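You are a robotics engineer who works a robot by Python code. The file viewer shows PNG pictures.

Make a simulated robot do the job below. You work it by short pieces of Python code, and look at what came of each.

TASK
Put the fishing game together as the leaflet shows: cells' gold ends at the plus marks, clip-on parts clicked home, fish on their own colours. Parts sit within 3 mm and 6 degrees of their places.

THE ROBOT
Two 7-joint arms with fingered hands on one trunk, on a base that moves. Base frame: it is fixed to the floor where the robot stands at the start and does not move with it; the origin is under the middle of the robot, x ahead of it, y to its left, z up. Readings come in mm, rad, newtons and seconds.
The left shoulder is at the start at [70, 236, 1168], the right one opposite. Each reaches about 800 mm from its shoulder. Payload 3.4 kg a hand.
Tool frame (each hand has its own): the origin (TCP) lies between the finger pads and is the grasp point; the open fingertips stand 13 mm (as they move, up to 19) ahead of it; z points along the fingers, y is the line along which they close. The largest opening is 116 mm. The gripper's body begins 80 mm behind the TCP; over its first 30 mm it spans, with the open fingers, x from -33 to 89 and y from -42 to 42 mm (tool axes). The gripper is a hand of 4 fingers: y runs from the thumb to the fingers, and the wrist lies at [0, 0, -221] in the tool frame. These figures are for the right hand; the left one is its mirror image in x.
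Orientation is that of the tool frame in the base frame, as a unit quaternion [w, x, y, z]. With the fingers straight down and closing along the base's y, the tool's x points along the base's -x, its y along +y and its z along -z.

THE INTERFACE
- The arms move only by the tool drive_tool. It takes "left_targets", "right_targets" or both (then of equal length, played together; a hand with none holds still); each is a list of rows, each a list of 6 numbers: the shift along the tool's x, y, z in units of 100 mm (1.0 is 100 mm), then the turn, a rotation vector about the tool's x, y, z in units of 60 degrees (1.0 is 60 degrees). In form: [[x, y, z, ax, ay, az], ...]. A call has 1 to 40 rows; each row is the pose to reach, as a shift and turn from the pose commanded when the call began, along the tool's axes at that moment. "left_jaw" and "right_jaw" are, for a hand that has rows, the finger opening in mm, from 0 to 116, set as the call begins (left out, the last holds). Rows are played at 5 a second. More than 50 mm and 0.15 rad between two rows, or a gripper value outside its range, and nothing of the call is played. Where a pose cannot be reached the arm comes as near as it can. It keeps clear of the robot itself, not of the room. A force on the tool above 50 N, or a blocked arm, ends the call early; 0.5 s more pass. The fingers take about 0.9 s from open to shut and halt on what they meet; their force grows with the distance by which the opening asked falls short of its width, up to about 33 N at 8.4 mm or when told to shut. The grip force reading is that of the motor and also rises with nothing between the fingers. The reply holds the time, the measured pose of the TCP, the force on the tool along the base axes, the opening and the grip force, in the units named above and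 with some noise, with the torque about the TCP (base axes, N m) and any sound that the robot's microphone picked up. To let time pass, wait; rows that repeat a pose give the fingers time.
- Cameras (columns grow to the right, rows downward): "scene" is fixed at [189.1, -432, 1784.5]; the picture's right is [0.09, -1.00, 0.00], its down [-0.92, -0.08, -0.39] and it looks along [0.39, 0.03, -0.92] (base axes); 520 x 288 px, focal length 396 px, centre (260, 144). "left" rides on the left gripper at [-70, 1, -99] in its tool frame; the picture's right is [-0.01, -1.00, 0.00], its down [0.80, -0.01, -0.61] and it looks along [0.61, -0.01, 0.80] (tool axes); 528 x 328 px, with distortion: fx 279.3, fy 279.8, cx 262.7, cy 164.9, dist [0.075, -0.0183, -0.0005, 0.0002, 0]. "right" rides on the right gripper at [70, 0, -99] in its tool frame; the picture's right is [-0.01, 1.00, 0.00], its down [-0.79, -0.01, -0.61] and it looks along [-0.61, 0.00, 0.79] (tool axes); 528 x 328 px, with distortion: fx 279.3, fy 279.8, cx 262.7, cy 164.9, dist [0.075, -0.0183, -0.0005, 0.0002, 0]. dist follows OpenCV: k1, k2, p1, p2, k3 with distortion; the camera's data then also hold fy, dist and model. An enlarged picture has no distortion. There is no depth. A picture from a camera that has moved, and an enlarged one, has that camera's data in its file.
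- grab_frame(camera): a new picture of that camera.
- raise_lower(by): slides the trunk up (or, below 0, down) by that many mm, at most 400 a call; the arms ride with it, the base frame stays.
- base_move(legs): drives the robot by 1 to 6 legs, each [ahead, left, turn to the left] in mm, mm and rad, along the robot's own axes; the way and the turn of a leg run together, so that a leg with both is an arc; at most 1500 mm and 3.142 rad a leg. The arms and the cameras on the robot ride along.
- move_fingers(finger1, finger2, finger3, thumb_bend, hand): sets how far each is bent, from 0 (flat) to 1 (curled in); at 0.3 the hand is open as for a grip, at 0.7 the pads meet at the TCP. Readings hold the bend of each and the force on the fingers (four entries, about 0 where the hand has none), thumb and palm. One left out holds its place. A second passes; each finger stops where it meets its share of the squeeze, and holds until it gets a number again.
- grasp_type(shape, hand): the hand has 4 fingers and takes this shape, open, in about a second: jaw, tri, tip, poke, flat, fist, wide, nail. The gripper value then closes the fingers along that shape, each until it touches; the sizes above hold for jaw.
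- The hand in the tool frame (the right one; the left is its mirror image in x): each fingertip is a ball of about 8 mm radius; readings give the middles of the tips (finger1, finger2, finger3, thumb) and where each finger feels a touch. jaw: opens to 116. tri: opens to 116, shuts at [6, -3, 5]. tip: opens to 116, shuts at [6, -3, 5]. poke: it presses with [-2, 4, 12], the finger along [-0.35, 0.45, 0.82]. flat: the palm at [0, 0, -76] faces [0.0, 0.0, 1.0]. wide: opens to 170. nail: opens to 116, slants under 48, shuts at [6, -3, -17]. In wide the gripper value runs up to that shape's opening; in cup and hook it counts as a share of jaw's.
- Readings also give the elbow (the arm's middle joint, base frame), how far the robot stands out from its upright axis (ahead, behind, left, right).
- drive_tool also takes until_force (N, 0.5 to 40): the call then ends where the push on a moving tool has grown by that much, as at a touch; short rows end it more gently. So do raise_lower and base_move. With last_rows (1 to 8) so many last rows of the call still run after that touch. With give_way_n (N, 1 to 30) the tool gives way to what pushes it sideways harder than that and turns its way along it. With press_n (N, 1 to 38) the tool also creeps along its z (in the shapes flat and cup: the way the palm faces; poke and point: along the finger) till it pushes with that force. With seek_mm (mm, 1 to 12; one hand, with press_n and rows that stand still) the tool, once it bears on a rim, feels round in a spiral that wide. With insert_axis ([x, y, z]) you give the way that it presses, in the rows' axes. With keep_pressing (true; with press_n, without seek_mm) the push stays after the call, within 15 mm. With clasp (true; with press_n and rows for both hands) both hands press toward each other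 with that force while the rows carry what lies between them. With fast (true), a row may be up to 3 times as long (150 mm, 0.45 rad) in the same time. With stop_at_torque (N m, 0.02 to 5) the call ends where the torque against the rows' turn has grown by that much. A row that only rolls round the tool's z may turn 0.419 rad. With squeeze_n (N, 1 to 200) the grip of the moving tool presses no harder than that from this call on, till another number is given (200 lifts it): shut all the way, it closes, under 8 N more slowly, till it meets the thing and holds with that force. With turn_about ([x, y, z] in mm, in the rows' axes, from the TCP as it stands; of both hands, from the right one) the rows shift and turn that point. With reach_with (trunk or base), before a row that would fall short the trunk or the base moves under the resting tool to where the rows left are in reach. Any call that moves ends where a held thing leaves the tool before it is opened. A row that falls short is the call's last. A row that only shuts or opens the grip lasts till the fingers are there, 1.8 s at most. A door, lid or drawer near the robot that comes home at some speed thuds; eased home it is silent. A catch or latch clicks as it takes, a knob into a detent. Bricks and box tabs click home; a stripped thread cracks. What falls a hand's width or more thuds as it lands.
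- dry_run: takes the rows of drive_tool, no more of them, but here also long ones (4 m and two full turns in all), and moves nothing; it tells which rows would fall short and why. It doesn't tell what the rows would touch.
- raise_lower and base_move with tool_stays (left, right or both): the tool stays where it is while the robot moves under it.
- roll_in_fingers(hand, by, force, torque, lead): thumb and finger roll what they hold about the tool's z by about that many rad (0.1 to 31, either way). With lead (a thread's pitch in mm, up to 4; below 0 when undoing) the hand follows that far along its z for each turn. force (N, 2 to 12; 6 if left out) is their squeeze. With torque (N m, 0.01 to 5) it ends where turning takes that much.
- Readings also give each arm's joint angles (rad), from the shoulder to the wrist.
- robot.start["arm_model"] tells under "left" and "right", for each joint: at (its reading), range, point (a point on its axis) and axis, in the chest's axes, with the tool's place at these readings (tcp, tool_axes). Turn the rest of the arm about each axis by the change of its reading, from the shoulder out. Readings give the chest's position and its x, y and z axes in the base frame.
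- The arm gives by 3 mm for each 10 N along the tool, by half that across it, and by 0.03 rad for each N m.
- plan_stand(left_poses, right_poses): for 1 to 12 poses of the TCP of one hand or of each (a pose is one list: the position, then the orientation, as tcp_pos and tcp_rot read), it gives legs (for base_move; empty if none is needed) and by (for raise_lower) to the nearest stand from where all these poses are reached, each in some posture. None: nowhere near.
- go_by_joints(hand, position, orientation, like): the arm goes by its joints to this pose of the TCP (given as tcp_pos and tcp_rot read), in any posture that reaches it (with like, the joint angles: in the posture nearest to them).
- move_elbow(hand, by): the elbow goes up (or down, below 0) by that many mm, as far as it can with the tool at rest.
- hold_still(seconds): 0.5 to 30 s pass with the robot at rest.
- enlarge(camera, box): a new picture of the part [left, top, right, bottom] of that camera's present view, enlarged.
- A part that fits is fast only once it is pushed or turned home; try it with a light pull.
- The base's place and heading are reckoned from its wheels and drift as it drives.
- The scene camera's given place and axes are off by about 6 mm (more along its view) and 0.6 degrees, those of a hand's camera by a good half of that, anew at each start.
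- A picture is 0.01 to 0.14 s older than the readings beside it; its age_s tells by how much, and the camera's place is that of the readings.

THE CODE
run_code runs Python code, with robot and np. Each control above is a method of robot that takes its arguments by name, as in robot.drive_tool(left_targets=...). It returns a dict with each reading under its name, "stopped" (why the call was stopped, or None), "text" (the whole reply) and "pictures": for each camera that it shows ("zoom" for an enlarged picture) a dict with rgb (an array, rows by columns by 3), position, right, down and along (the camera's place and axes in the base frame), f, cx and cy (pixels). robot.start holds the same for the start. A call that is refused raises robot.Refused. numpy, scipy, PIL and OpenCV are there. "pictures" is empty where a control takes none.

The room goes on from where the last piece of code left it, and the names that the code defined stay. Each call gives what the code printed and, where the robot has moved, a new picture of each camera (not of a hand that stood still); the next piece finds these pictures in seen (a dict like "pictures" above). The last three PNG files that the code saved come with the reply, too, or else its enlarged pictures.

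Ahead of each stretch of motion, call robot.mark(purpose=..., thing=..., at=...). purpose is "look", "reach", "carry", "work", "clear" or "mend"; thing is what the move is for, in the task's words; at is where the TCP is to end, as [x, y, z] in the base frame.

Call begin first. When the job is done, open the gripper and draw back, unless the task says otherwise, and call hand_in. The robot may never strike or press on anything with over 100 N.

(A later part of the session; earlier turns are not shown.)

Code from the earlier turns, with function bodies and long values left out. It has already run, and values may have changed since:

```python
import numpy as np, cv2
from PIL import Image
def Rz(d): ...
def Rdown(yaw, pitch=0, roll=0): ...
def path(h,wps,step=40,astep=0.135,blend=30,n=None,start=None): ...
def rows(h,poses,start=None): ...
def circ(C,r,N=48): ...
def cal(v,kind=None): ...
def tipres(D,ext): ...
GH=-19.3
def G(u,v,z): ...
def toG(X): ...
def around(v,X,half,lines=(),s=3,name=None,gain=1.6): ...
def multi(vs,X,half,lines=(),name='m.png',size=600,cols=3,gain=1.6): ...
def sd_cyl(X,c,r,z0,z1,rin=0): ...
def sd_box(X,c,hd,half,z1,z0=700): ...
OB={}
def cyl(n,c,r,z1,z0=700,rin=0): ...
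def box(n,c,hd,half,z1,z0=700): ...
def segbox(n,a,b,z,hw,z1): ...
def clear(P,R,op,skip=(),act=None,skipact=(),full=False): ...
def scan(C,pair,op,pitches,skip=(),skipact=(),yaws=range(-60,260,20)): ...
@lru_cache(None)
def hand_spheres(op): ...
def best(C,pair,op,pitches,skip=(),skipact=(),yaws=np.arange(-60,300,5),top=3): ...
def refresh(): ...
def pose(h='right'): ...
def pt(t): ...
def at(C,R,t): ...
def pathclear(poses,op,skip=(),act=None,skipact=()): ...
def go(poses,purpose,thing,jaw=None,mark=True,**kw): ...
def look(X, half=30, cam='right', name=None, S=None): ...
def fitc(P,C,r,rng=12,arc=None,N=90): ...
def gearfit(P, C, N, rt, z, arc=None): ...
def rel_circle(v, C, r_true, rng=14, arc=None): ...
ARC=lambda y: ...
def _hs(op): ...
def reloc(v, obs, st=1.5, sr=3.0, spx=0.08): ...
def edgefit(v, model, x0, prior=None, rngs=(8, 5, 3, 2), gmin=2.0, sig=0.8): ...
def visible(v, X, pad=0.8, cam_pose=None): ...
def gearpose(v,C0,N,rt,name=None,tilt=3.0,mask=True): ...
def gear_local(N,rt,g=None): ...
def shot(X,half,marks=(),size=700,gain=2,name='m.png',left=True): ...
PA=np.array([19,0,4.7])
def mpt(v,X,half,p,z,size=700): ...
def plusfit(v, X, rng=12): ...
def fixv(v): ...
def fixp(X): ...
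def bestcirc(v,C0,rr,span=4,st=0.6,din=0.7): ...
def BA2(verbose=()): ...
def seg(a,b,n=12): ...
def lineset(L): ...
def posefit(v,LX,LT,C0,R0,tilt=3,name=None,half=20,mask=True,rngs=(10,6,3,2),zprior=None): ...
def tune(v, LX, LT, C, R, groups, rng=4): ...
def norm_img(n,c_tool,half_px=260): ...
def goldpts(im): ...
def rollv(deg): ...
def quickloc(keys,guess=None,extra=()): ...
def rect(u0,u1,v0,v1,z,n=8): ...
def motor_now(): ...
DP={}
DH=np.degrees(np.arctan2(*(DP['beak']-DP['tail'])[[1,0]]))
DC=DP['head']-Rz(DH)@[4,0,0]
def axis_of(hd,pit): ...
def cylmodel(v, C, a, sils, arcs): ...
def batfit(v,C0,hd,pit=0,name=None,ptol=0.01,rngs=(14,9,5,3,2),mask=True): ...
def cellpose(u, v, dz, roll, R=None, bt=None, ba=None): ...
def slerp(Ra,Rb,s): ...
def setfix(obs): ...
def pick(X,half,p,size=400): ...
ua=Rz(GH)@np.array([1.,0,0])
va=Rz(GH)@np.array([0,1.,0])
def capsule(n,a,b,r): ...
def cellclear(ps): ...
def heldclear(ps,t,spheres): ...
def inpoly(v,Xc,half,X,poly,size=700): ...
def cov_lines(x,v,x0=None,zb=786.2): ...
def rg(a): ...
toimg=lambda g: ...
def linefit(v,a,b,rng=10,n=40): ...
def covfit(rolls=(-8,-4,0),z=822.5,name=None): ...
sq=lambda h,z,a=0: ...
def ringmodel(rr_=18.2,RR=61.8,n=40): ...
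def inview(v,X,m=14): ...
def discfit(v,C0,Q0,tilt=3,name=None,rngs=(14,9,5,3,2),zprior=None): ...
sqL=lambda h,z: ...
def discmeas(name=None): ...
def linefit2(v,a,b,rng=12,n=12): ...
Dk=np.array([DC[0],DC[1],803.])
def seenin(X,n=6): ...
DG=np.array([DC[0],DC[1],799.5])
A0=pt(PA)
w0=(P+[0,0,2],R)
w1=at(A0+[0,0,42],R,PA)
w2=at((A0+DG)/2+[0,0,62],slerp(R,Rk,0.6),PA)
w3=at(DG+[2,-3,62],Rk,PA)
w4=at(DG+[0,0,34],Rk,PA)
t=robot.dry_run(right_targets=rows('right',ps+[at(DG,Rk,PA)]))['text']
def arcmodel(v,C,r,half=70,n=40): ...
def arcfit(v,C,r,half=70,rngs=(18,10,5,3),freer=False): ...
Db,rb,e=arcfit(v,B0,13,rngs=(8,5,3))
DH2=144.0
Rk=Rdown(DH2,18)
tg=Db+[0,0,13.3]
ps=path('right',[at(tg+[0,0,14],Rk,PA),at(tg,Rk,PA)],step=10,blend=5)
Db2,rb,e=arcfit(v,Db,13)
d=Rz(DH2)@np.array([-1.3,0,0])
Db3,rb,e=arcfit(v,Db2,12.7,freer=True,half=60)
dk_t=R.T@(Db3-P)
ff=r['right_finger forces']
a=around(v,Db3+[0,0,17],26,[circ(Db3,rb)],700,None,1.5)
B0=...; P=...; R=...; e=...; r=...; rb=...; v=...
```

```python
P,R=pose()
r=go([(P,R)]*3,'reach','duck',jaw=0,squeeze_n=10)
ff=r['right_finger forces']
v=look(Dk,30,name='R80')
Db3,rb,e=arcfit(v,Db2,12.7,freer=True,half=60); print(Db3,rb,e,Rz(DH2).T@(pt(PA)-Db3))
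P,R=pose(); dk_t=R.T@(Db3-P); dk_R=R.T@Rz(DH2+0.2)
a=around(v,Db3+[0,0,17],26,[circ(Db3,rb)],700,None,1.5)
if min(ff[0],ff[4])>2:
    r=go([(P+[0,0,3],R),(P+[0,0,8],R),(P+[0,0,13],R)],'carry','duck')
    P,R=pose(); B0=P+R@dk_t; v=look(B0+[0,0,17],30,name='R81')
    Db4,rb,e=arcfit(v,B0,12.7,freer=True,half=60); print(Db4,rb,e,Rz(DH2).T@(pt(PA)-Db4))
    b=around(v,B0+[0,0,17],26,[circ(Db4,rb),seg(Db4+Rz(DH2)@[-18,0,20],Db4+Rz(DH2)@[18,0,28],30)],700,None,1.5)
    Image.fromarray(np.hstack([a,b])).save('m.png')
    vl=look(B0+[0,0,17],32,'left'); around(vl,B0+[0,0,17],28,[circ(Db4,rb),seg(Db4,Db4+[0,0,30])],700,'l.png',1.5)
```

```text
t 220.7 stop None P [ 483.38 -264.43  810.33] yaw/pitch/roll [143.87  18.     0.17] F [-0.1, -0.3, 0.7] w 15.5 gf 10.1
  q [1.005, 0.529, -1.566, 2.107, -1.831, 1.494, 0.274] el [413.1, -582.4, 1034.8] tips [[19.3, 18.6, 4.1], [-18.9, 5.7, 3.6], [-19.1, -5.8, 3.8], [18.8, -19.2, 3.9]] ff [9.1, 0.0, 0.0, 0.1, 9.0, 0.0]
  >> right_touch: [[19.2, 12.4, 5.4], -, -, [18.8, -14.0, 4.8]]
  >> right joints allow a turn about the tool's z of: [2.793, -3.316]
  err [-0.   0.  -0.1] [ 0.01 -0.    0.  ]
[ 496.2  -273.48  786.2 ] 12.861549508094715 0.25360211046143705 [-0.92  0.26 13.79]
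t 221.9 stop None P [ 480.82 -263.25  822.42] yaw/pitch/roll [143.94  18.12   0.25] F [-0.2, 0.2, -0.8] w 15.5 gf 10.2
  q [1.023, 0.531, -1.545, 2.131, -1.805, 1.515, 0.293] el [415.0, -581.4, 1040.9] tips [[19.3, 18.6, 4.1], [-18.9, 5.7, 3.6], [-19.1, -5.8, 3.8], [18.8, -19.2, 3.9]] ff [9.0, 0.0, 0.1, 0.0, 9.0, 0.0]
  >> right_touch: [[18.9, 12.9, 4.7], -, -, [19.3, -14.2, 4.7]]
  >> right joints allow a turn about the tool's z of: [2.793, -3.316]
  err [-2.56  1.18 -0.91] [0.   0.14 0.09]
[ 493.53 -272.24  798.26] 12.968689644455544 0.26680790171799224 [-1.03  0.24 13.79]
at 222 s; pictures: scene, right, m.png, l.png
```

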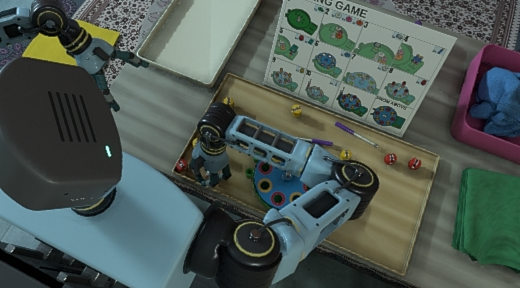

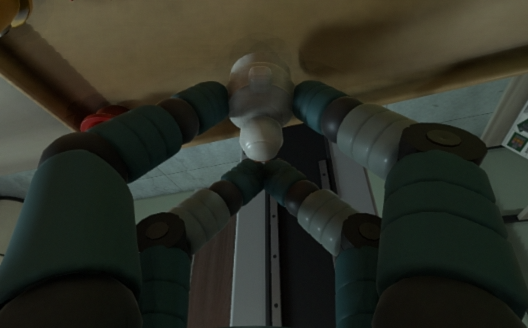

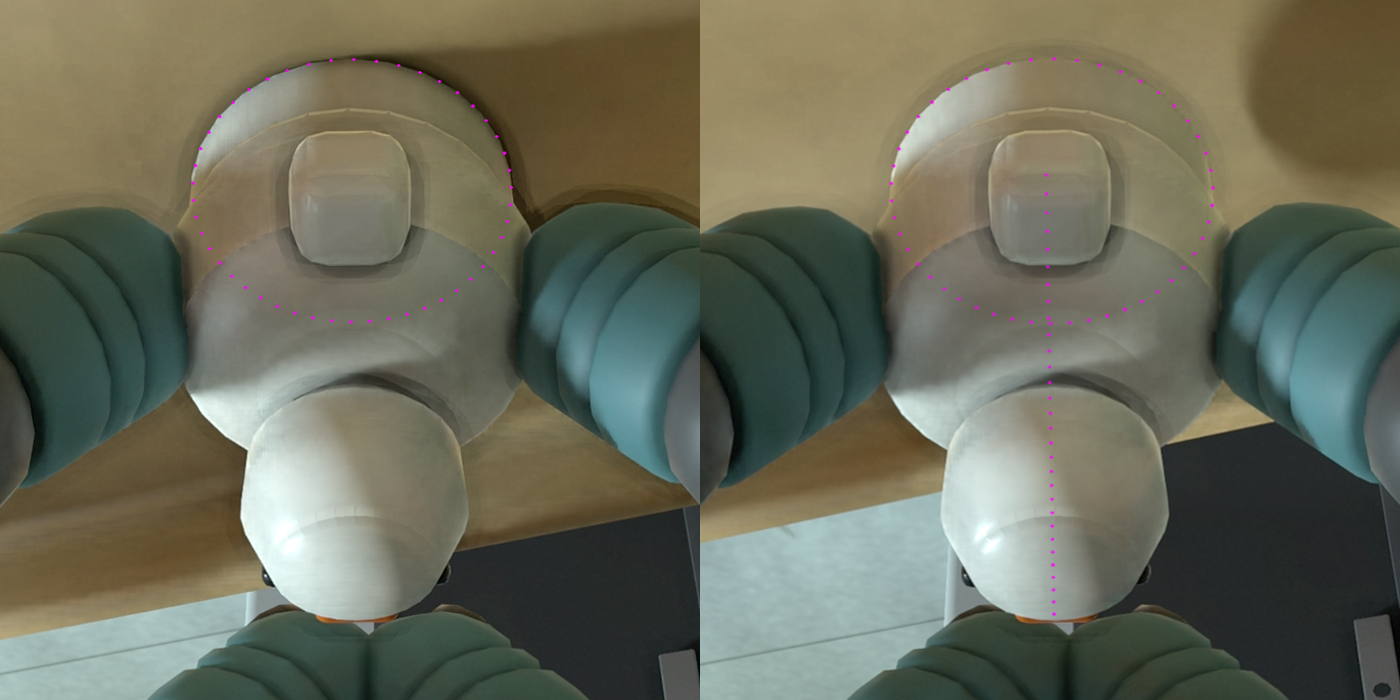

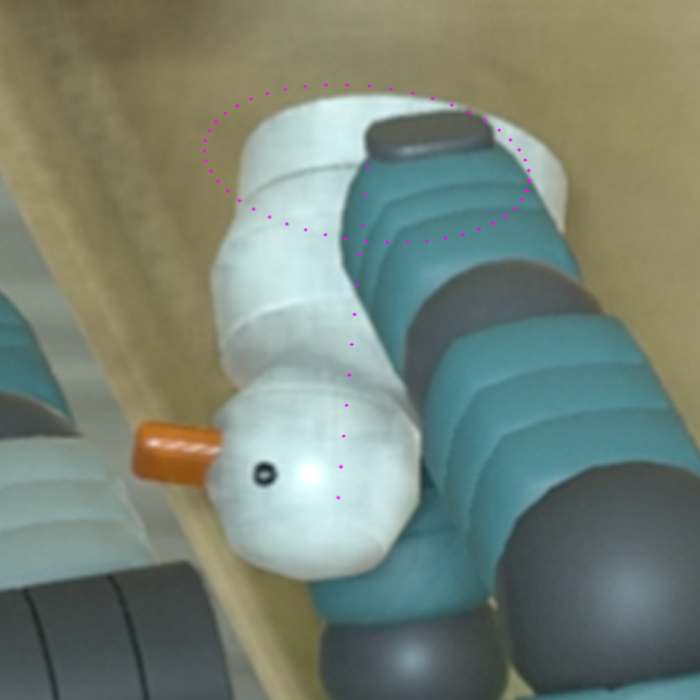

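```python
for k in ('duck','duckhead','ducktail'): OB.pop(k,None)
P,R=pose(); dk_t=R.T@(Db4-P); dk_R=R.T@Rz(DH2+0.3)
Rh=Rz(GH-90)@dk_R.T
tg=G(0.7,0.5,852)
w1=at(Db4+[0,-4,46],slerp(R,Rh,0.1),dk_t); w2=at(G(-30,85,866),slerp(R,Rh,0.6),dk_t); w3=at(G(-2,8,866),slerp(R,Rh,0.97),dk_t)
ps=path('right',[w1,w2,w3,at(tg,Rh,dk_t)],step=32,astep=0.13)
print(len(ps),pathclear(ps,(0,0)),heldclear(ps,dk_t,[[0,0,12,15]]))
t=robot.dry_run(right_targets=rows('right',ps))['text']; print(t)
if 'every row' in t:
    r=go(ps,'carry','duck')
    P,R=pose(); B0=P+R@dk_t; v=look(B0+[0,0,2],42,name='R82')
    Db4,rb,e=arcfit(v,B0,12.9,freer=True,half=60,rngs=(6,4,3)); print(toG(Db4),rb,e,R.T@(Db4-P)-dk_t)
    vl=look(B0+[0,0,2],42,'left')
    multi([v,vl],B0+[0,0,2],38,[circ(Db4,rb),circ(G(0,0,838.3),13.9),circ(G(0,0,846.2),3.05)],size=900,gain=1.5)
```

```text
17 (10.9, 'spin3', 'At') [(24.0, 'floor'), (45.9, 'rf2'), (50.7, 'rf2'), (55.9, 'rf2'), (52.7, 'hold2'), (47.5, 'hold2'), (45.0, 'hold2'), (42.6, 'disc'), (39.5, 'disc'), (38.9, 'disc'), (39.7, 'disc'), (39.8, 'disc'), (34.2, 'dischub'), (24.8, 'spin3'), (17.5, 'spin3'), (9.5, 'spin3'), (2.5, 'spin3')]
every row is in reach
right fingertips at the last pose, as now bent (base frame): [[522.0, -473.0, 869.0], [497.0, -503.0, 881.0], [487.0, -499.0, 881.0], [486.0, -460.0, 869.0]]
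t 225.8 stop None P [ 498.69 -483.38  877.26] yaw/pitch/roll [-110.12   18.2     0.32] F [0.4, 0.4, -0.1] w 15.4 gf 9.9
  q [1.442, 0.986, -1.749, 2.339, -1.89, 1.726, -1.759] el [342.0, -659.7, 1142.8] tips [[19.3, 18.6, 4.1], [-18.9, 5.7, 3.6], [-19.1, -5.8, 3.8], [18.8, -19.2, 3.9]] ff [8.9, 0.1, 0.1, 0.0, 8.9, 0.0]
  >> right_touch: [[19.0, 13.1, 4.7], -, -, [19.1, -14.2, 4.7]]
  >> right joints allow a turn about the tool's z of: [4.887, -1.222]
  err [ 2.55 -1.05  1.1 ] [-0.1  -0.03 -0.44]
[  3.56   0.85 853.08] 12.803377217928107 0.18626534374340048 [ 0.51 -0.05 -0.17]
at 226 s; pictures: scene, right, m.png
```

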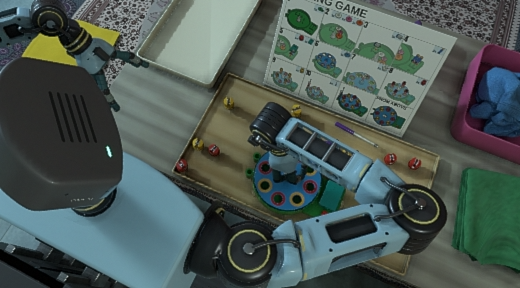

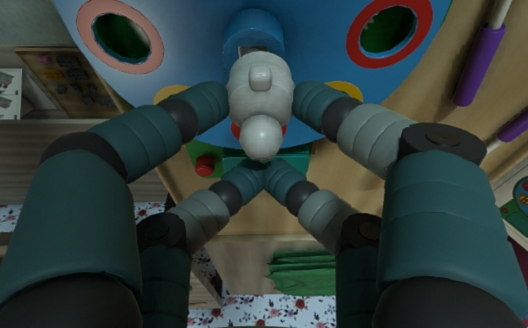

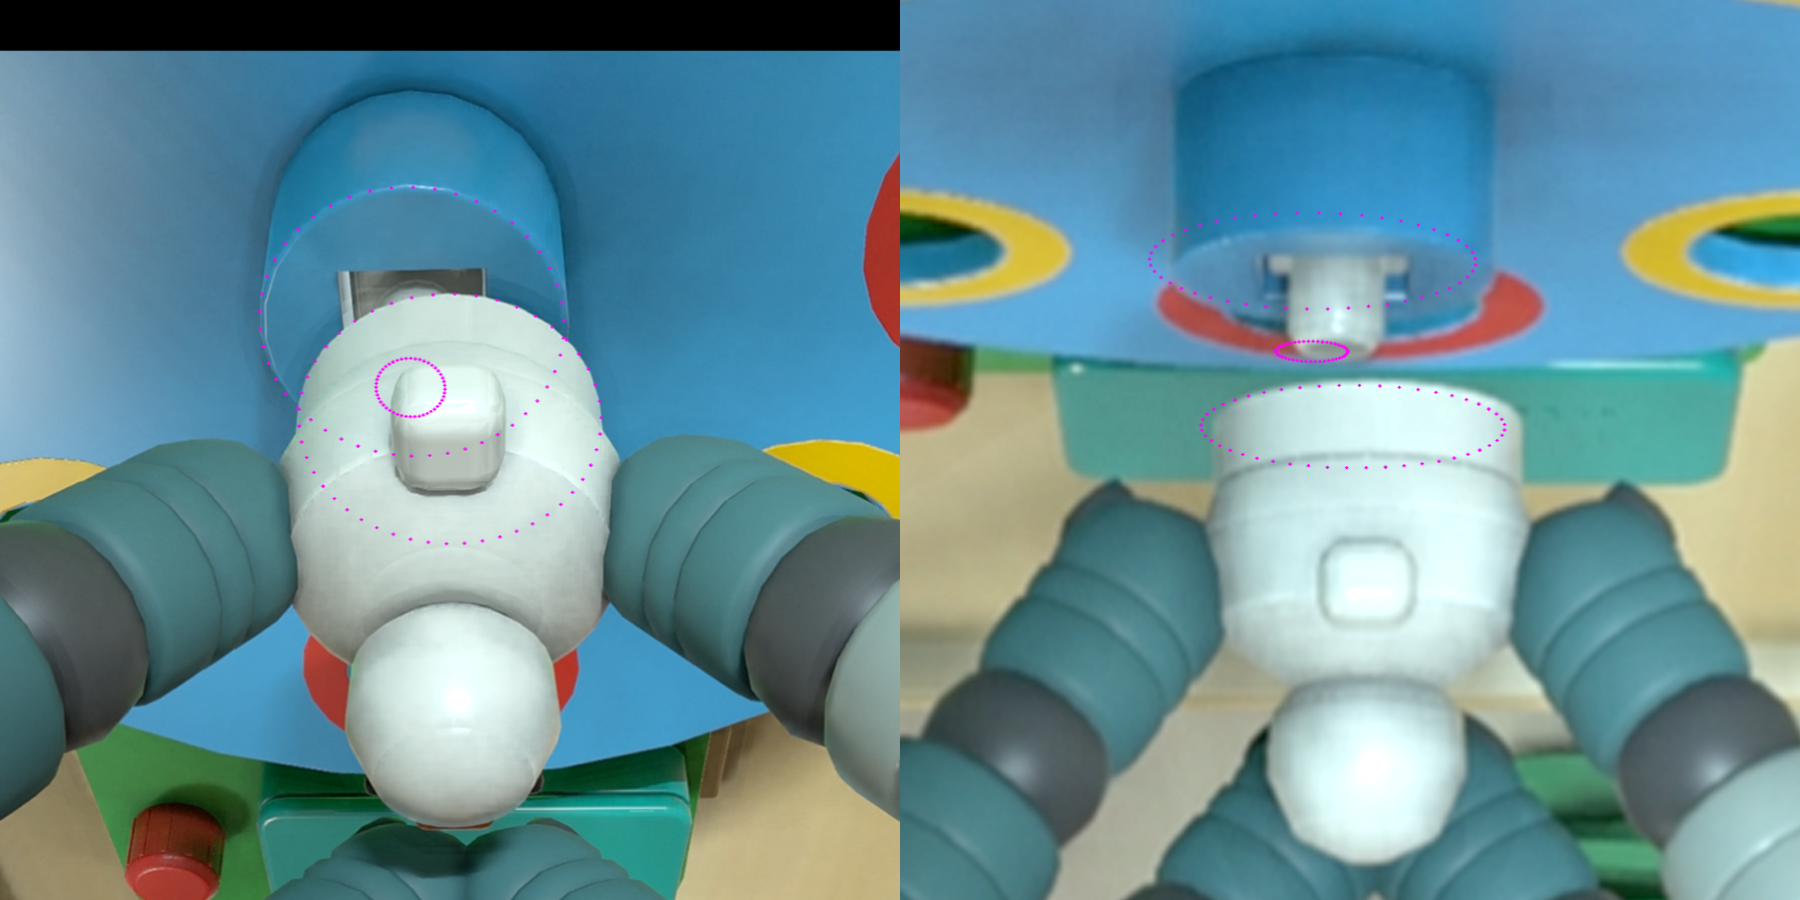

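```python
P,R=pose()
d=-3.05*ua+0.8*va; R2=Rz(0.4)@R; t_=R.T@(Db4-P)
ps=[at(Db4+d*s+[0,0,-z],R2,t_) for s,z in ((0.7,1),(1,2.5),(1,4.5),(1,6.5),(1,8.5),(1,10.5),(1,12.2))]
r=go(ps,'carry','duck',until_force=3.5)
P,R=pose(); B0=P+R@t_; v=look(B0+[0,0,4],42,name='R83')
Db5,rb,e=arcfit(v,B0,12.9,freer=True,half=60,rngs=(6,4,3)); print(toG(Db5),rb,e,R.T@(Db5-P)-t_)
vl=look(B0+[0,0,4],42,'left')
multi([v,vl],B0+[0,0,4],34,[],size=900,gain=1.5)
```

```text
t 227.6 stop None P [ 495.95 -480.61  865.76] yaw/pitch/roll [-109.67   18.31    0.37] F [0.2, -0.2, 0.2] w 15.5 gf 10.1
  q [1.419, 0.977, -1.768, 2.339, -1.925, 1.71, -1.752] el [340.1, -659.6, 1137.4] tips [[19.3, 18.6, 4.1], [-18.9, 5.7, 3.6], [-19.1, -5.8, 3.8], [18.8, -19.2, 3.9]] ff [9.3, 0.0, 0.0, 0.1, 8.9, 0.1]
  >> right_touch: [[19.1, 13.4, 5.4], -, -, [19.1, -13.8, 5.4]]
  >> right joints allow a turn about the tool's z of: [4.887, -1.222]
  err [-0.23  1.05  0.7 ] [-0.13 -0.01  0.07]
[  0.     2.55 841.54] 12.777989747729876 0.1992018870924751 [ 0.04  0.06 -0.01]
at 228 s; pictures: scene, right, m.png
```

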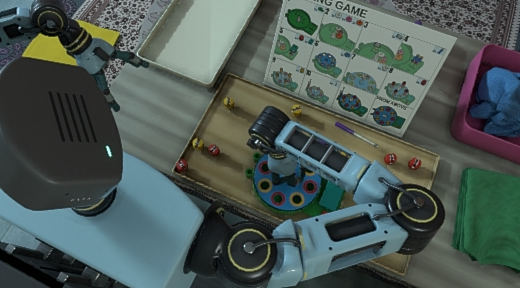

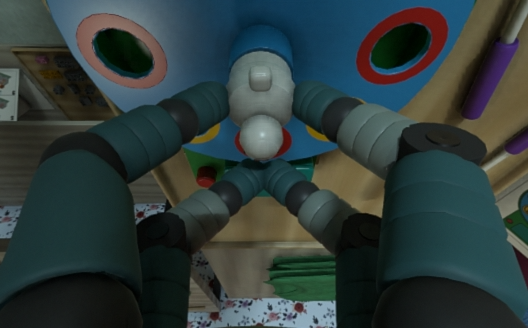

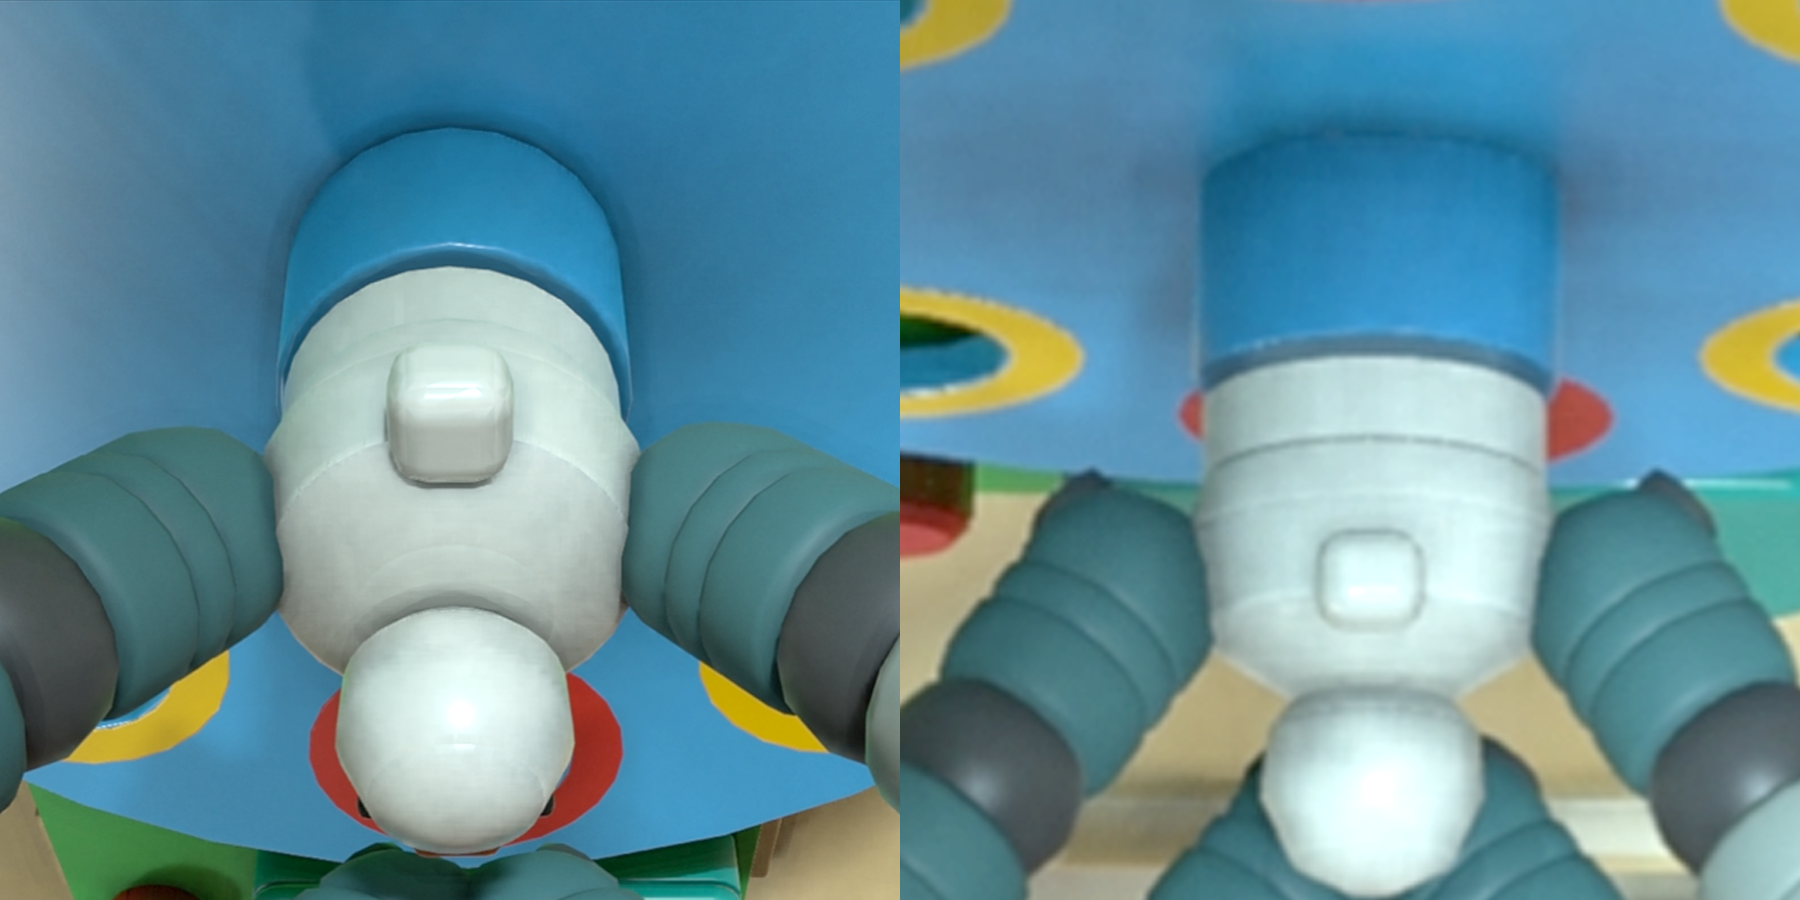

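```python
P,R=pose()
ps=[(P+0.2*ua+[0,0,-z],R) for z in (0.5,2,3.5,5,6.5,8,9.5)]
r=go(ps,'work','duck',until_force=15,jaw=0,squeeze_n=18)
P,R=pose(); v=look(B0+[0,0,4],42,name='R84')
vl=look(B0+[0,0,4],42,'left')
multi([v,vl],B0+[0,0,4],34,[],size=900,gain=1.5)
```

```text
t 229.6 stop stopped in row 7 (right hand): the force on the tool changed by as much as was asked; the commanded pose now lies on the row's line, as far along as the tool got P [ 495.49 -482.25  864.53] yaw/pitch/roll [-109.87   17.71    0.68] F [-0.5, -2.2, 3.6] w 15.4 gf 18.2
  q [1.414, 0.984, -1.768, 2.34, -1.934, 1.7, -1.754] el [339.9, -661.1, 1132.6] tips [[18.7, 18.2, 4.3], [-18.9, 5.7, 3.6], [-18.5, -3.8, 3.7], [17.9, -17.8, 3.6]] ff [18.1, 0.0, 0.0, 0.0, 17.3, 0.0]
  >> right_touch: [[20.0, 13.9, 5.4], -, -, [19.5, -14.9, 4.8]]
  >> right joints allow a turn about the tool's z of: [4.887, -1.222]
  >> heard: snap
  >> stopped in row 7 (right hand): the force on the tool changed by as much as was asked; the commanded pose now lies on the row's line, as far along as the tool got
  err [-0.65 -1.58  8.27] [ 0.47 -0.48 -0.1 ]
at 230 s; pictures: scene, m.png
```

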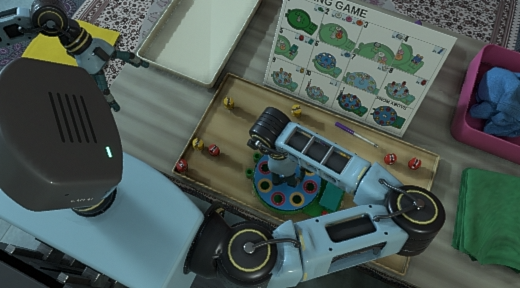

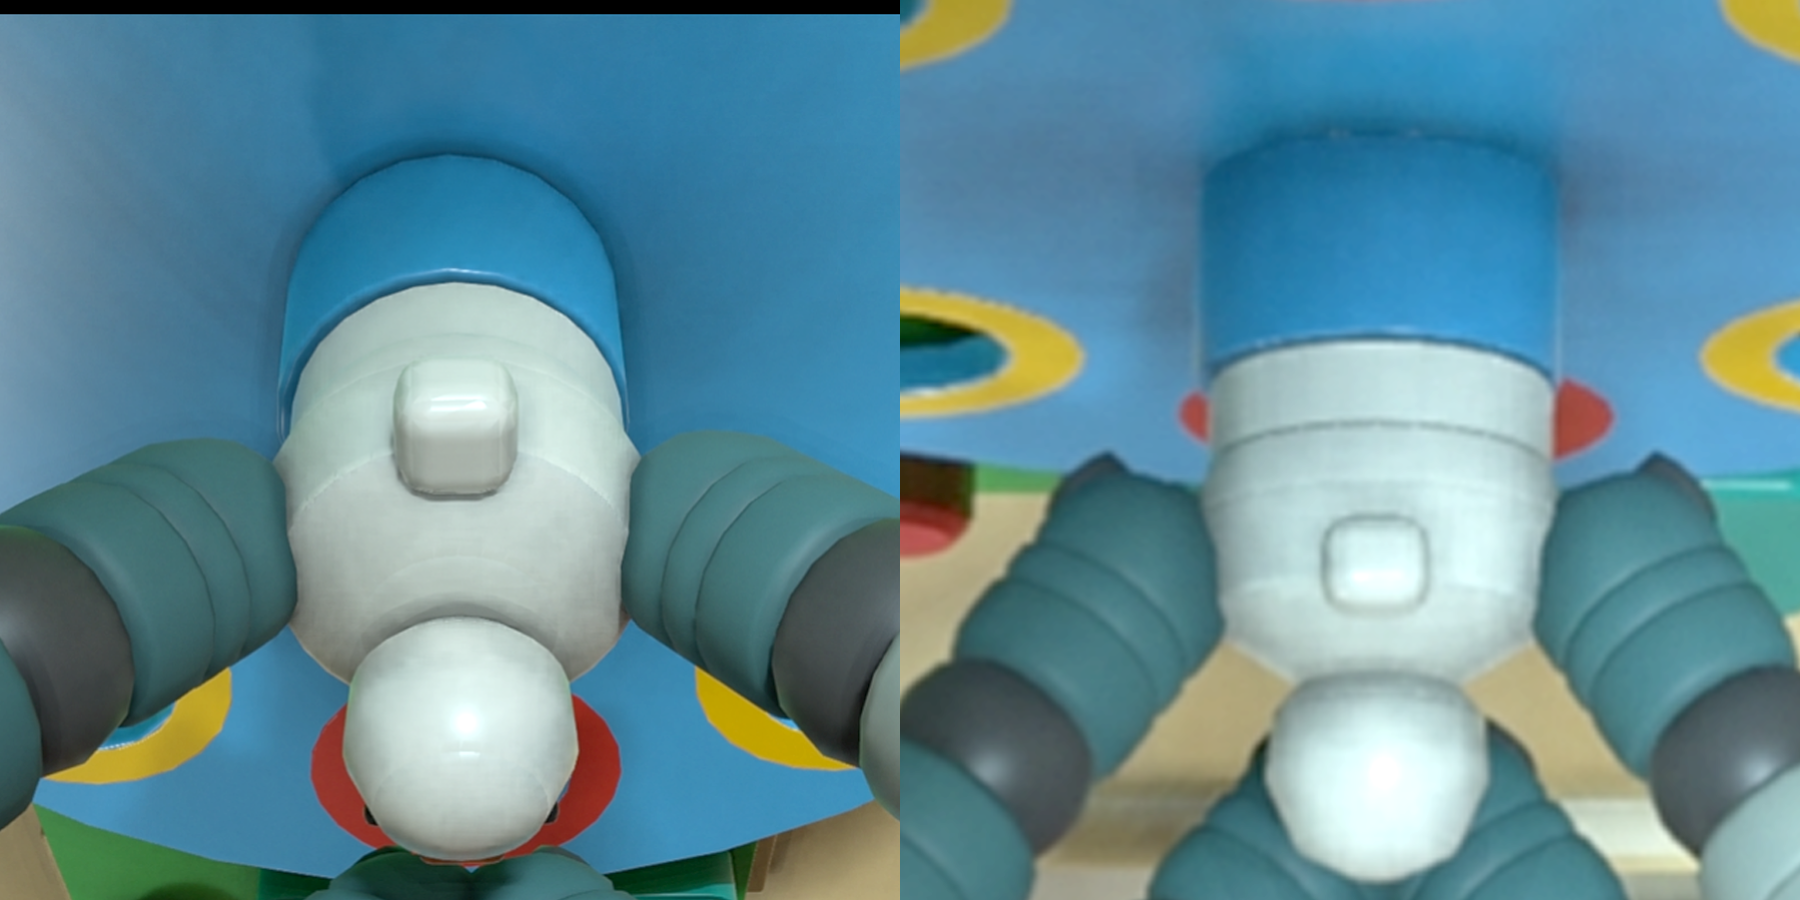

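```python
FI={'rf1':(-79.7,264.5),'rf2':(-6.5,208.7),'rf3':(164,-225.6),'rf4':(179,-287.6),'yf1':(135.9,235.9),'yf2':(-9,255.6),'yf3':(192.2,54.5),'yf4':(125.6,-115.4)}
FV={}
ims=[]
for k,(u_,v_) in FI.items():
    X=G(u_,v_,815); vs=look(X,24,'scene',name='S'+k); FV[k]=vs
    ims.append(around(vs,X,21,[circ(G(u_,v_,821),13,24),circ(G(u_,v_,796),15,24)],450,None,1.7))
Image.fromarray(np.vstack([np.hstack(ims[:4]),np.hstack(ims[4:])])).save('m.png')
ims=[]
for k in ('rf1','rf2','yf2','yf1'):
    X=G(*FI[k],805); vl=look(X,30,'left',name='L'+k)
    ims.append(around(vl,X,26,[circ(G(*FI[k],821),13,24),circ(G(*FI[k],796),15,24),circ(G(*FI[k],786.2),10.5,24)],480,None,1.5))
Image.fromarray(np.hstack(ims)).save('l.png')
```

```text
at 230 s; pictures: m.png, l.png
```

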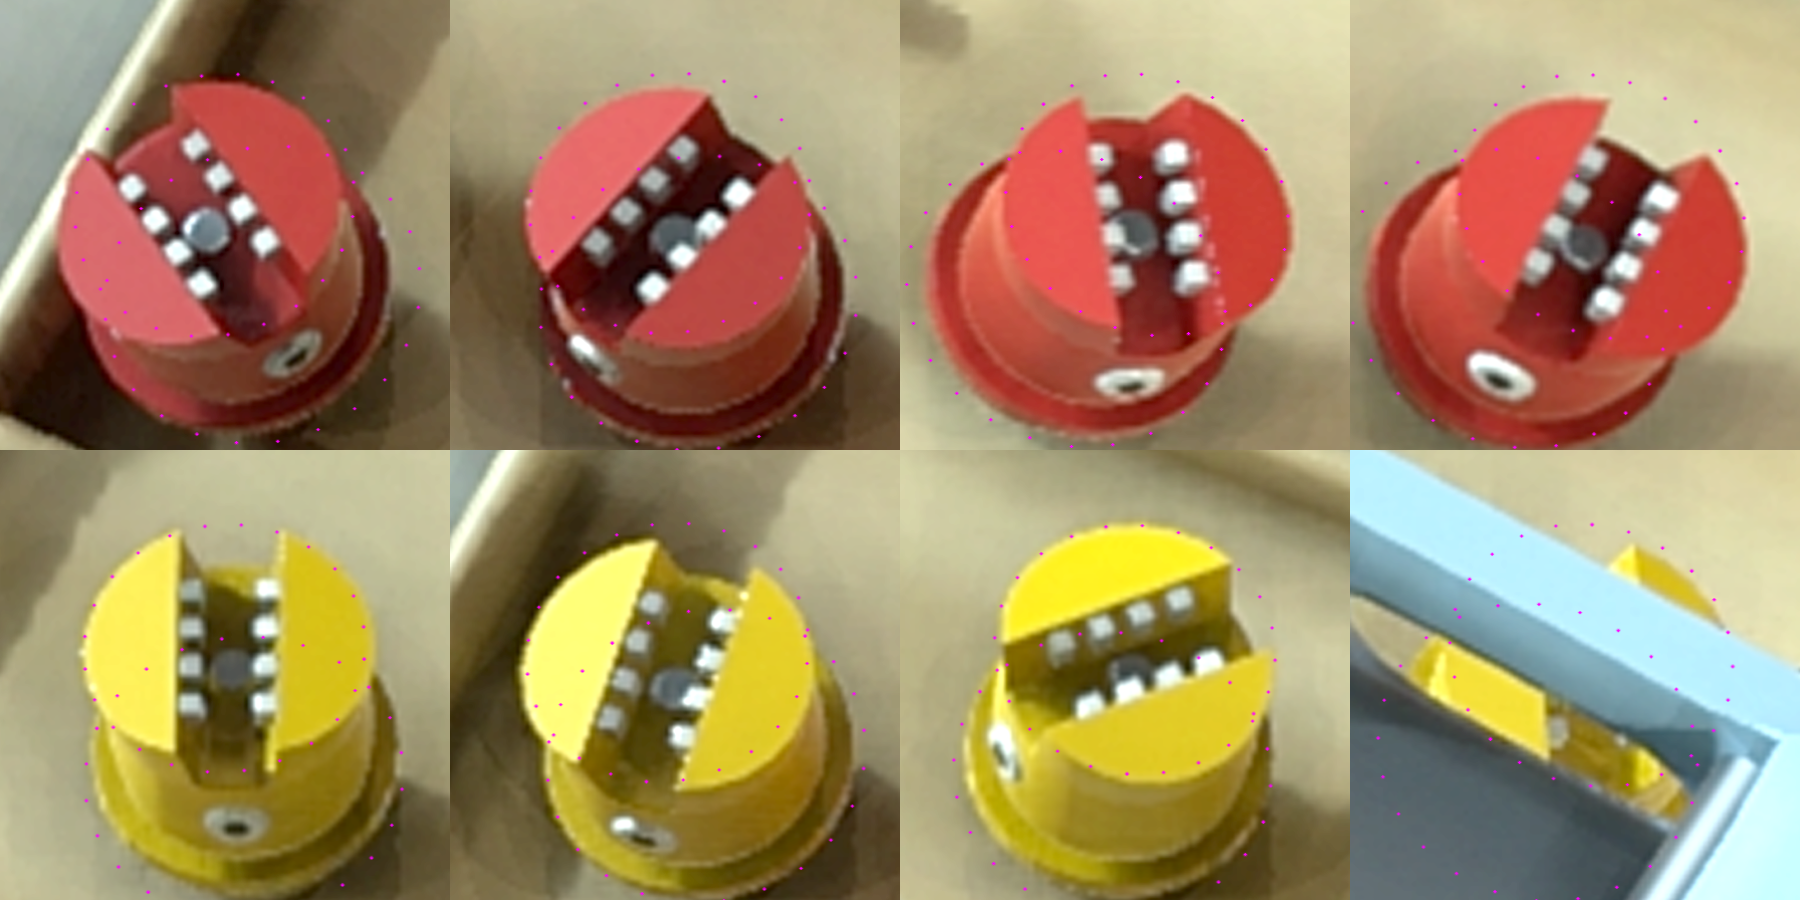

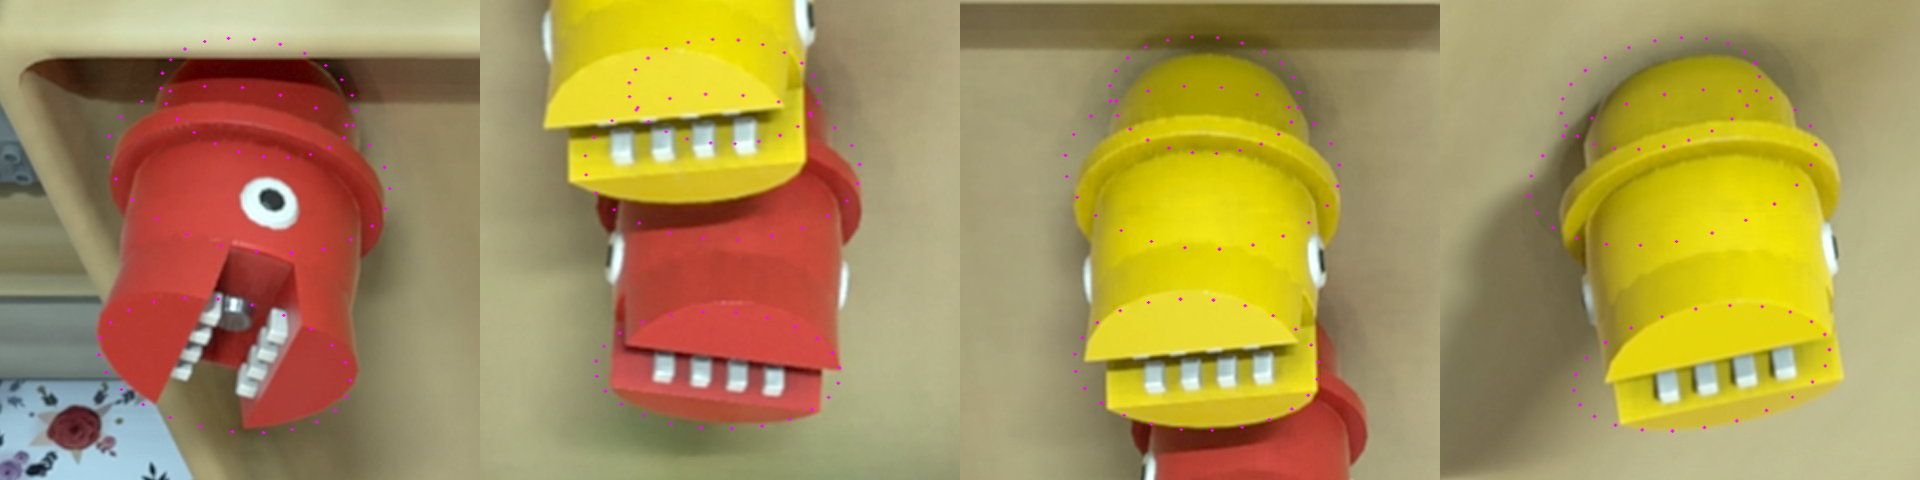

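```python
CR={'rf1':[(87,150),(218,333),(173,88),(305,272)],'rf2':[(257,91),(97,272),(338,157),(176,340)],'rf3':[(180,97),(217,323),(287,94),(325,322)],'rf4':[(258,101),(150,294),(355,155),(247,352)],
'yf1':[(179,79),(175,303),(282,80),(277,304)],'yf2':[(205,90),(130,312),(304,118),(230,340)],'yf3':[(104,192),(330,113),(143,283),(371,200)]}
FS={}
for k,pts in CR.items():
    X=G(*FI[k],815); Q=np.array([mpt(FV[k],X,21,p_,822.5,450) for p_ in pts]); d=(Q[1]-Q[0])+(Q[3]-Q[2])
    h=np.degrees(np.arctan2(d[1],d[0]))%180; FS[k]=(Q.mean(0),h); print(k,toG(Q.mean(0)),round(h,1),np.linalg.norm(d)/2,np.linalg.norm(Q[2]+Q[3]-Q[0]-Q[1])/2)
X=G(*FI['yf4'],815); ks=seenin(X,4); print(ks)
multi([cal(k) for k in ['T0']+ks[:2]],X,21,[],size=450,gain=1.5)
```

```text
rf1 [-81.33 265.26 822.5 ] 42.1 22.6976318863027 9.720366837998824
rf2 [ -8.2  207.84 822.5 ] 147.4 23.01165236266894 10.216644558416974
rf3 [ 163.01 -226.03  822.5 ] 6.7 22.524403903953193 9.998110469805642
rf4 [ 176.4  -287.93  822.5 ] 151.2 23.080970866667574 9.799507211007887
yf1 [135.95 235.34 822.5 ] 5.9 23.517522837948352 9.4763766701151
yf2 [-10.64 254.46 822.5 ] 171.3 22.910856306583504 9.762361512525905
yf3 [191.68  54.1  822.5 ] 116.8 22.939619849955584 9.878029551241603
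['R1', 'L8', 'L2', 'T6']
at 230 s; pictures: m.png
```

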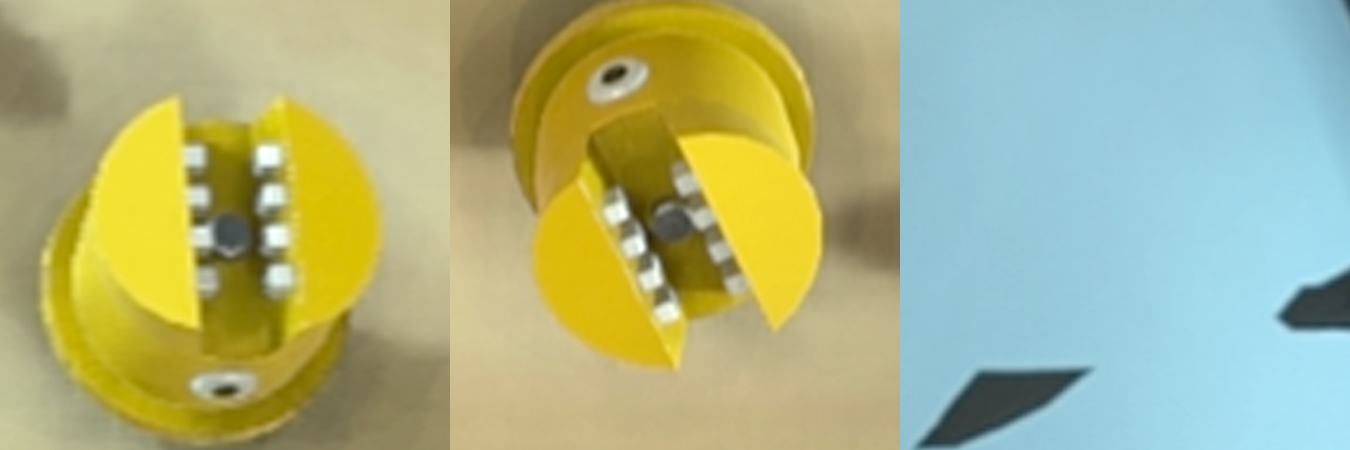

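```python
X=G(*FI['yf4'],815); Q=np.array([mpt(cal('T0'),X,21,p_,822.5,450) for p_ in [(178,95),(197,327),(285,95),(304,327)]]); d=(Q[1]-Q[0])+(Q[3]-Q[2]); FS['yf4']=(Q.mean(0),np.degrees(np.arctan2(d[1],d[0]))%180); print(toG(Q.mean(0)),FS['yf4'][1])
for k,(c,h) in FS.items(): cyl(k,c,14.2,822.7)
PZ=824.4
cyl('disc',G(0,0,0),84,PZ); cyl('dischub',G(0,0,0),13.9,840); cyl('duck',G(0,0,0),14.4,861); cyl('duckhead',G(0,-4,0),8.5,873.7); box('duckends',G(0,0,0),GH+90,(19.5,4.5),870)
for k in ['bowlfloor','spin1','spin2','spin3','spingear','pin1','pin2','pin3','Pwhite','Pwhitehub','Ppink','Ppinkhub','Porange','Porangehub','clip0','clip1','clip2','clip3','cw1','cw2','motor','ew1','ew2','divider','cellA','cellB']: OB.pop(k,None)
HO={i:G(61.8*np.cos(i*np.pi/4),61.8*np.sin(i*np.pi/4),PZ) for i in range(8)}
GZ=811.5; dZ=PZ-798
import itertools,time
t0=time.time()
yaws=np.arange(-30,311,5)
PK={}
for k,(c,h) in FS.items():
    skip=(k,'floor')+(tuple(x for x in FS if x[0]=='r') if k[0]=='y' else ())
    PK[k]={p:np.array([clear(*at([c[0],c[1],GZ],Rdown(y_,p),PA),38,skip=skip)[0] for y_ in yaws]) for p in (12,22)}
PL={}
sk=tuple(FS)+('disc','wall')
for i in (0,2,4,6): PL[i]={p:np.array([clear(*at(HO[i]+[0,0,GZ-798],Rdown(y_,p),PA),35,skip=sk)[0] for y_ in yaws]) for p in (12,22)}
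for i in (0,2,4,6): cyl('F%d'%i,HO[i],14.2,849.2)
for i in (1,3,5,7): PL[i]={p:np.array([clear(*at(HO[i]+[0,0,GZ-798],Rdown(y_,p),PA),35,skip=sk)[0] for y_ in yaws]) for p in (12,22)}
for i in (0,2,4,6): OB.pop('F%d'%i)
def rngs_(m):
    o=[];s=None
    for y_,b in zip(list(yaws)+[999],list(m)+[False]):
        if b and s is None: s=y_
        if not b and s is not None: o.append((int(s),int(last))); s=None
        last=y_
    return o
for k in PK: print(k,round((70.7-FS[k][1]+90)%180-90),[rngs_(PK[k][p]>=5) for p in (12,22)])
for i in range(8): print(i,round(GH+45*i),[rngs_(PL[i][p]>=4) for p in (12,22)],[PL[i][p].max() for p in (12,22)])
print(time.time()-t0)
```

```text
[ 124.29 -115.74  822.5 ] 4.7612028295164635
rf1 29 [[(-30, -5), (25, 280), (310, 310)], [(-30, 310)]]
rf2 -77 [[(75, 75), (205, 300)], [(75, 75), (210, 295)]]
rf3 64 [[(-30, 195), (250, 275)], [(-30, 200), (250, 275)]]
rf4 -81 [[(-30, 15), (70, 95), (150, 310)], [(-30, 20), (70, 95), (145, 310)]]
yf1 65 [[(-30, 310)], [(-30, 310)]]
yf2 79 [[(-30, 310)], [(-30, 310)]]
yf3 -46 [[(-30, 310)], [(-30, 310)]]
yf4 66 [[(-30, 310)], [(-30, 310)]]
0 -19 [[(-30, 40), (150, 170), (285, 310)], [(-30, 25), (80, 85), (150, 175), (240, 240), (300, 310)]] [np.float64(37.4), np.float64(28.2)]
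1 26 [[], []] [np.float64(1.3), np.float64(2.8)]
2 71 [[(20, 125), (240, 260)], [(-30, -30), (25, 115), (240, 260)]] [np.float64(23.4), np.float64(25.0)]
3 116 [[], []] [np.float64(1.3), np.float64(3.1)]
4 161 [[(-30, -10), (100, 215)], [(-30, -5), (55, 60), (120, 205), (260, 260)]] [np.float64(37.6), np.float64(28.9)]
5 206 [[], []] [np.float64(1.3), np.float64(2.2)]
6 251 [[(60, 80), (200, 305)], [(60, 80), (205, 295)]] [np.float64(16.8), np.float64(22.9)]
7 296 [[], []] [np.float64(2.0), np.float64(2.8)]
5.706951141357422
at 230 s; pictures: none, as the robot has not moved
```

```python
for i in (0,2,4,6): cyl('F%d'%i,HO[i],13.9,849.0)
i=1
for gz,op in ((13.5,30),(16.5,30),(19,30),(19,33),(22,31)):
    for p in (12,22,30):
        o=[clear(*at(HO[i]+[0,0,gz],Rdown(GH+45*i+dy,p),PA),op,skip=sk) for dy in (-30,-15,0,15,30,90,180)]
        print(gz,op,p,[(a,b,c) for a,b,c in o[:3]],[a for a,b,c in o[3:]])
for i in (0,2,4,6): OB.pop('F%d'%i)
```

```text
13.5 30 12 [(-2.5, 'F0', 'At'), (-4.2, 'F0', 'At'), (-1.4, 'F0', 'At')] [-4.2, -2.5, -10.9, 3.0]
13.5 30 22 [(-1.6, 'F0', 'At'), (-4.8, 'F0', 'At'), (-3.3, 'F0', 'At')] [-4.8, -1.6, -4.6, 4.4]
13.5 30 30 [(-0.8, 'F0', 'At'), (-5.2, 'F0', 'At'), (-4.7, 'F0', 'At')] [-5.2, -0.8, -1.4, 5.5]
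16.5 30 12 [(-1.4, 'F0', 'At'), (-2.7, 'F0', 'At'), (0.2, 'F0', 'At')] [-2.7, -1.4, -7.9, 3.5]
16.5 30 22 [(-0.8, 'F0', 'At'), (-3.2, 'F0', 'At'), (-1.5, 'F0', 'At')] [-3.2, -0.8, -3.2, 4.8]
16.5 30 30 [(-0.3, 'F0', 'At'), (-3.5, 'F0', 'At'), (-3.0, 'F0', 'At')] [-3.5, -0.3, 1.6, 5.5]
19 30 12 [(-0.2, 'F0', 'At'), (-1.3, 'F0', 'At'), (1.2, 'F0', 'At')] [-1.3, -0.2, -5.4, 4.0]
19 30 22 [(0.1, 'F0', 'At'), (-1.9, 'F0', 'At'), (-0.2, 'F0', 'At')] [-1.9, 0.1, -0.7, 4.9]
19 30 30 [(0.5, 'F0', 'At'), (-2.4, 'F0', 'At'), (-1.3, 'F0', 'At')] [-2.4, 0.5, 4.1, 5.5]
19 33 12 [(-1.5, 'F0', 'At'), (-2.4, 'F0', 'At'), (0.4, 'F0', 'At')] [-2.4, -1.5, -5.4, 3.1]
19 33 22 [(-1.1, 'F0', 'At'), (-2.8, 'F0', 'At'), (-1.0, 'F0', 'At')] [-2.8, -1.1, -0.7, 4.0]
19 33 30 [(-0.7, 'F0', 'At'), (-3.3, 'F0', 'At'), (-2.1, 'F0', 'At')] [-3.3, -0.7, 4.1, 4.5]
22 31 12 [(0.4, 'F0', 'At'), (-0.3, 'F0', 'At'), (2.4, 'F0', 'At')] [-0.3, 0.4, -3.9, 4.4]
22 31 22 [(0.7, 'F0', 'At'), (-0.7, 'F0', 'At'), (1.4, 'F0', 'At')] [-0.7, 0.7, 2.3, 4.8]
22 31 30 [(0.8, 'F0', 'At'), (-1.1, 'F0', 'At'), (0.4, 'F0', 'At')] [-1.1, 0.8, 6.4, 5.2]
at 230 s; pictures: none, as the robot has not moved
```

```python
for i in (0,2,4,6): cyl('F%d'%i,HO[i],13.9,849.0)
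for i in (1,3):
  for gz,op in ((14,30),(18,31)):
    for p in (-10,-5,0,5):
        o=[clear(*at(HO[i]+[0,0,gz],Rdown(GH+45*i+dy,p),PA),op,skip=sk) for dy in (-20,-10,0,10,20,180)]
        print(i,gz,op,p,o[2],[a for a,b,c in o],o[-1])
i=1
for p in (12,22,30):
    o=[clear(*at(HO[i]+[0,0,16],Rdown(GH+45*i+dy,p),PA),31,skip=sk) for dy in (150,160,170,180,190,200,210)]; print(p,o)
for i in (0,2,4,6): OB.pop('F%d'%i)
```

```text
1 14 30 -10 (2.8, 'F0', 'At') [-3.3, -1.0, 2.8, -1.0, -3.3, -0.9] (-0.9, 'F0', 'At')
1 14 30 -5 (1.9, 'F0', 'At') [-3.4, -1.6, 1.9, -1.6, -3.4, 0.1] (0.1, 'F0', 'At')
1 14 30 0 (1.0, 'F0', 'At') [-3.5, -2.1, 1.0, -2.1, -3.5, 1.0] (1.0, 'F0', 'At')
1 14 30 5 (0.1, 'F0', 'At') [-3.6, -2.7, 0.1, -2.7, -3.6, 1.9] (1.9, 'F0', 'At')
1 18 31 -10 (3.4, 'F0', 'At') [-1.9, -0.0, 3.4, -0.0, -1.9, 0.7] (0.7, 'F0', 'At')
1 18 31 -5 (2.7, 'F0', 'At') [-2.0, -0.4, 2.7, -0.4, -2.0, 1.4] (1.4, 'F0', 'At')
1 18 31 0 (2.0, 'F0', 'At') [-2.1, -0.8, 2.0, -0.8, -2.1, 2.0] (2.0, 'F0', 'At')
1 18 31 5 (1.4, 'F0', 'At') [-2.1, -1.2, 1.4, -1.2, -2.1, 2.7] (2.7, 'F0', 'At')
3 14 30 -10 (2.8, 'F2', 'At') [-3.3, -1.0, 2.8, -1.0, -3.3, -0.9] (-0.9, 'F2', 'At')
3 14 30 -5 (1.9, 'F2', 'At') [-3.4, -1.6, 1.9, -1.6, -3.4, 0.1] (0.1, 'F2', 'At')
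3 14 30 0 (1.0, 'F2', 'At') [-3.5, -2.1, 1.0, -2.1, -3.5, 1.0] (1.0, 'F2', 'At')
3 14 30 5 (0.1, 'F2', 'At') [-3.6, -2.7, 0.1, -2.7, -3.6, 1.9] (1.9, 'F2', 'At')
3 18 31 -10 (3.4, 'F2', 'At') [-1.9, -0.0, 3.4, -0.0, -1.9, 0.7] (0.7, 'F2', 'At')
3 18 31 -5 (2.7, 'F2', 'At') [-2.0, -0.4, 2.7, -0.4, -2.0, 1.4] (1.4, 'F2', 'At')
3 18 31 0 (2.0, 'F2', 'At') [-2.1, -0.8, 2.0, -0.8, -2.1, 2.0] (2.0, 'F2', 'At')
3 18 31 5 (1.4, 'F2', 'At') [-2.1, -1.2, 1.4, -1.2, -2.1, 2.7] (2.7, 'F2', 'At')
12 [(-9.9, 'F2', 'Bt'), (-8.4, 'F2', 'Bt'), (-2.8, 'F2', 'Bt'), (3.1, 'F0', 'At'), (-2.8, 'F0', 'Bt'), (-8.4, 'F0', 'Bt'), (-9.9, 'F0', 'Bt')]
22 [(-3.7, 'F0', 'At'), (-3.7, 'F2', 'Bt'), (-0.2, 'F2', 'Bt'), (4.5, 'F0', 'At'), (-0.2, 'F0', 'Bt'), (-4.2, 'duckends', 'Bt'), (-4.8, 'duckends', 'Bt')]
30 [(-4.0, 'F0', 'At'), (-2.2, 'F0', 'At'), (1.2, 'F0', 'At'), (5.1, 'F0', 'At'), (1.2, 'F2', 'At'), (-2.2, 'F2', 'At'), (-4.0, 'F2', 'At')]
at 230 s; pictures: none, as the robot has not moved
```

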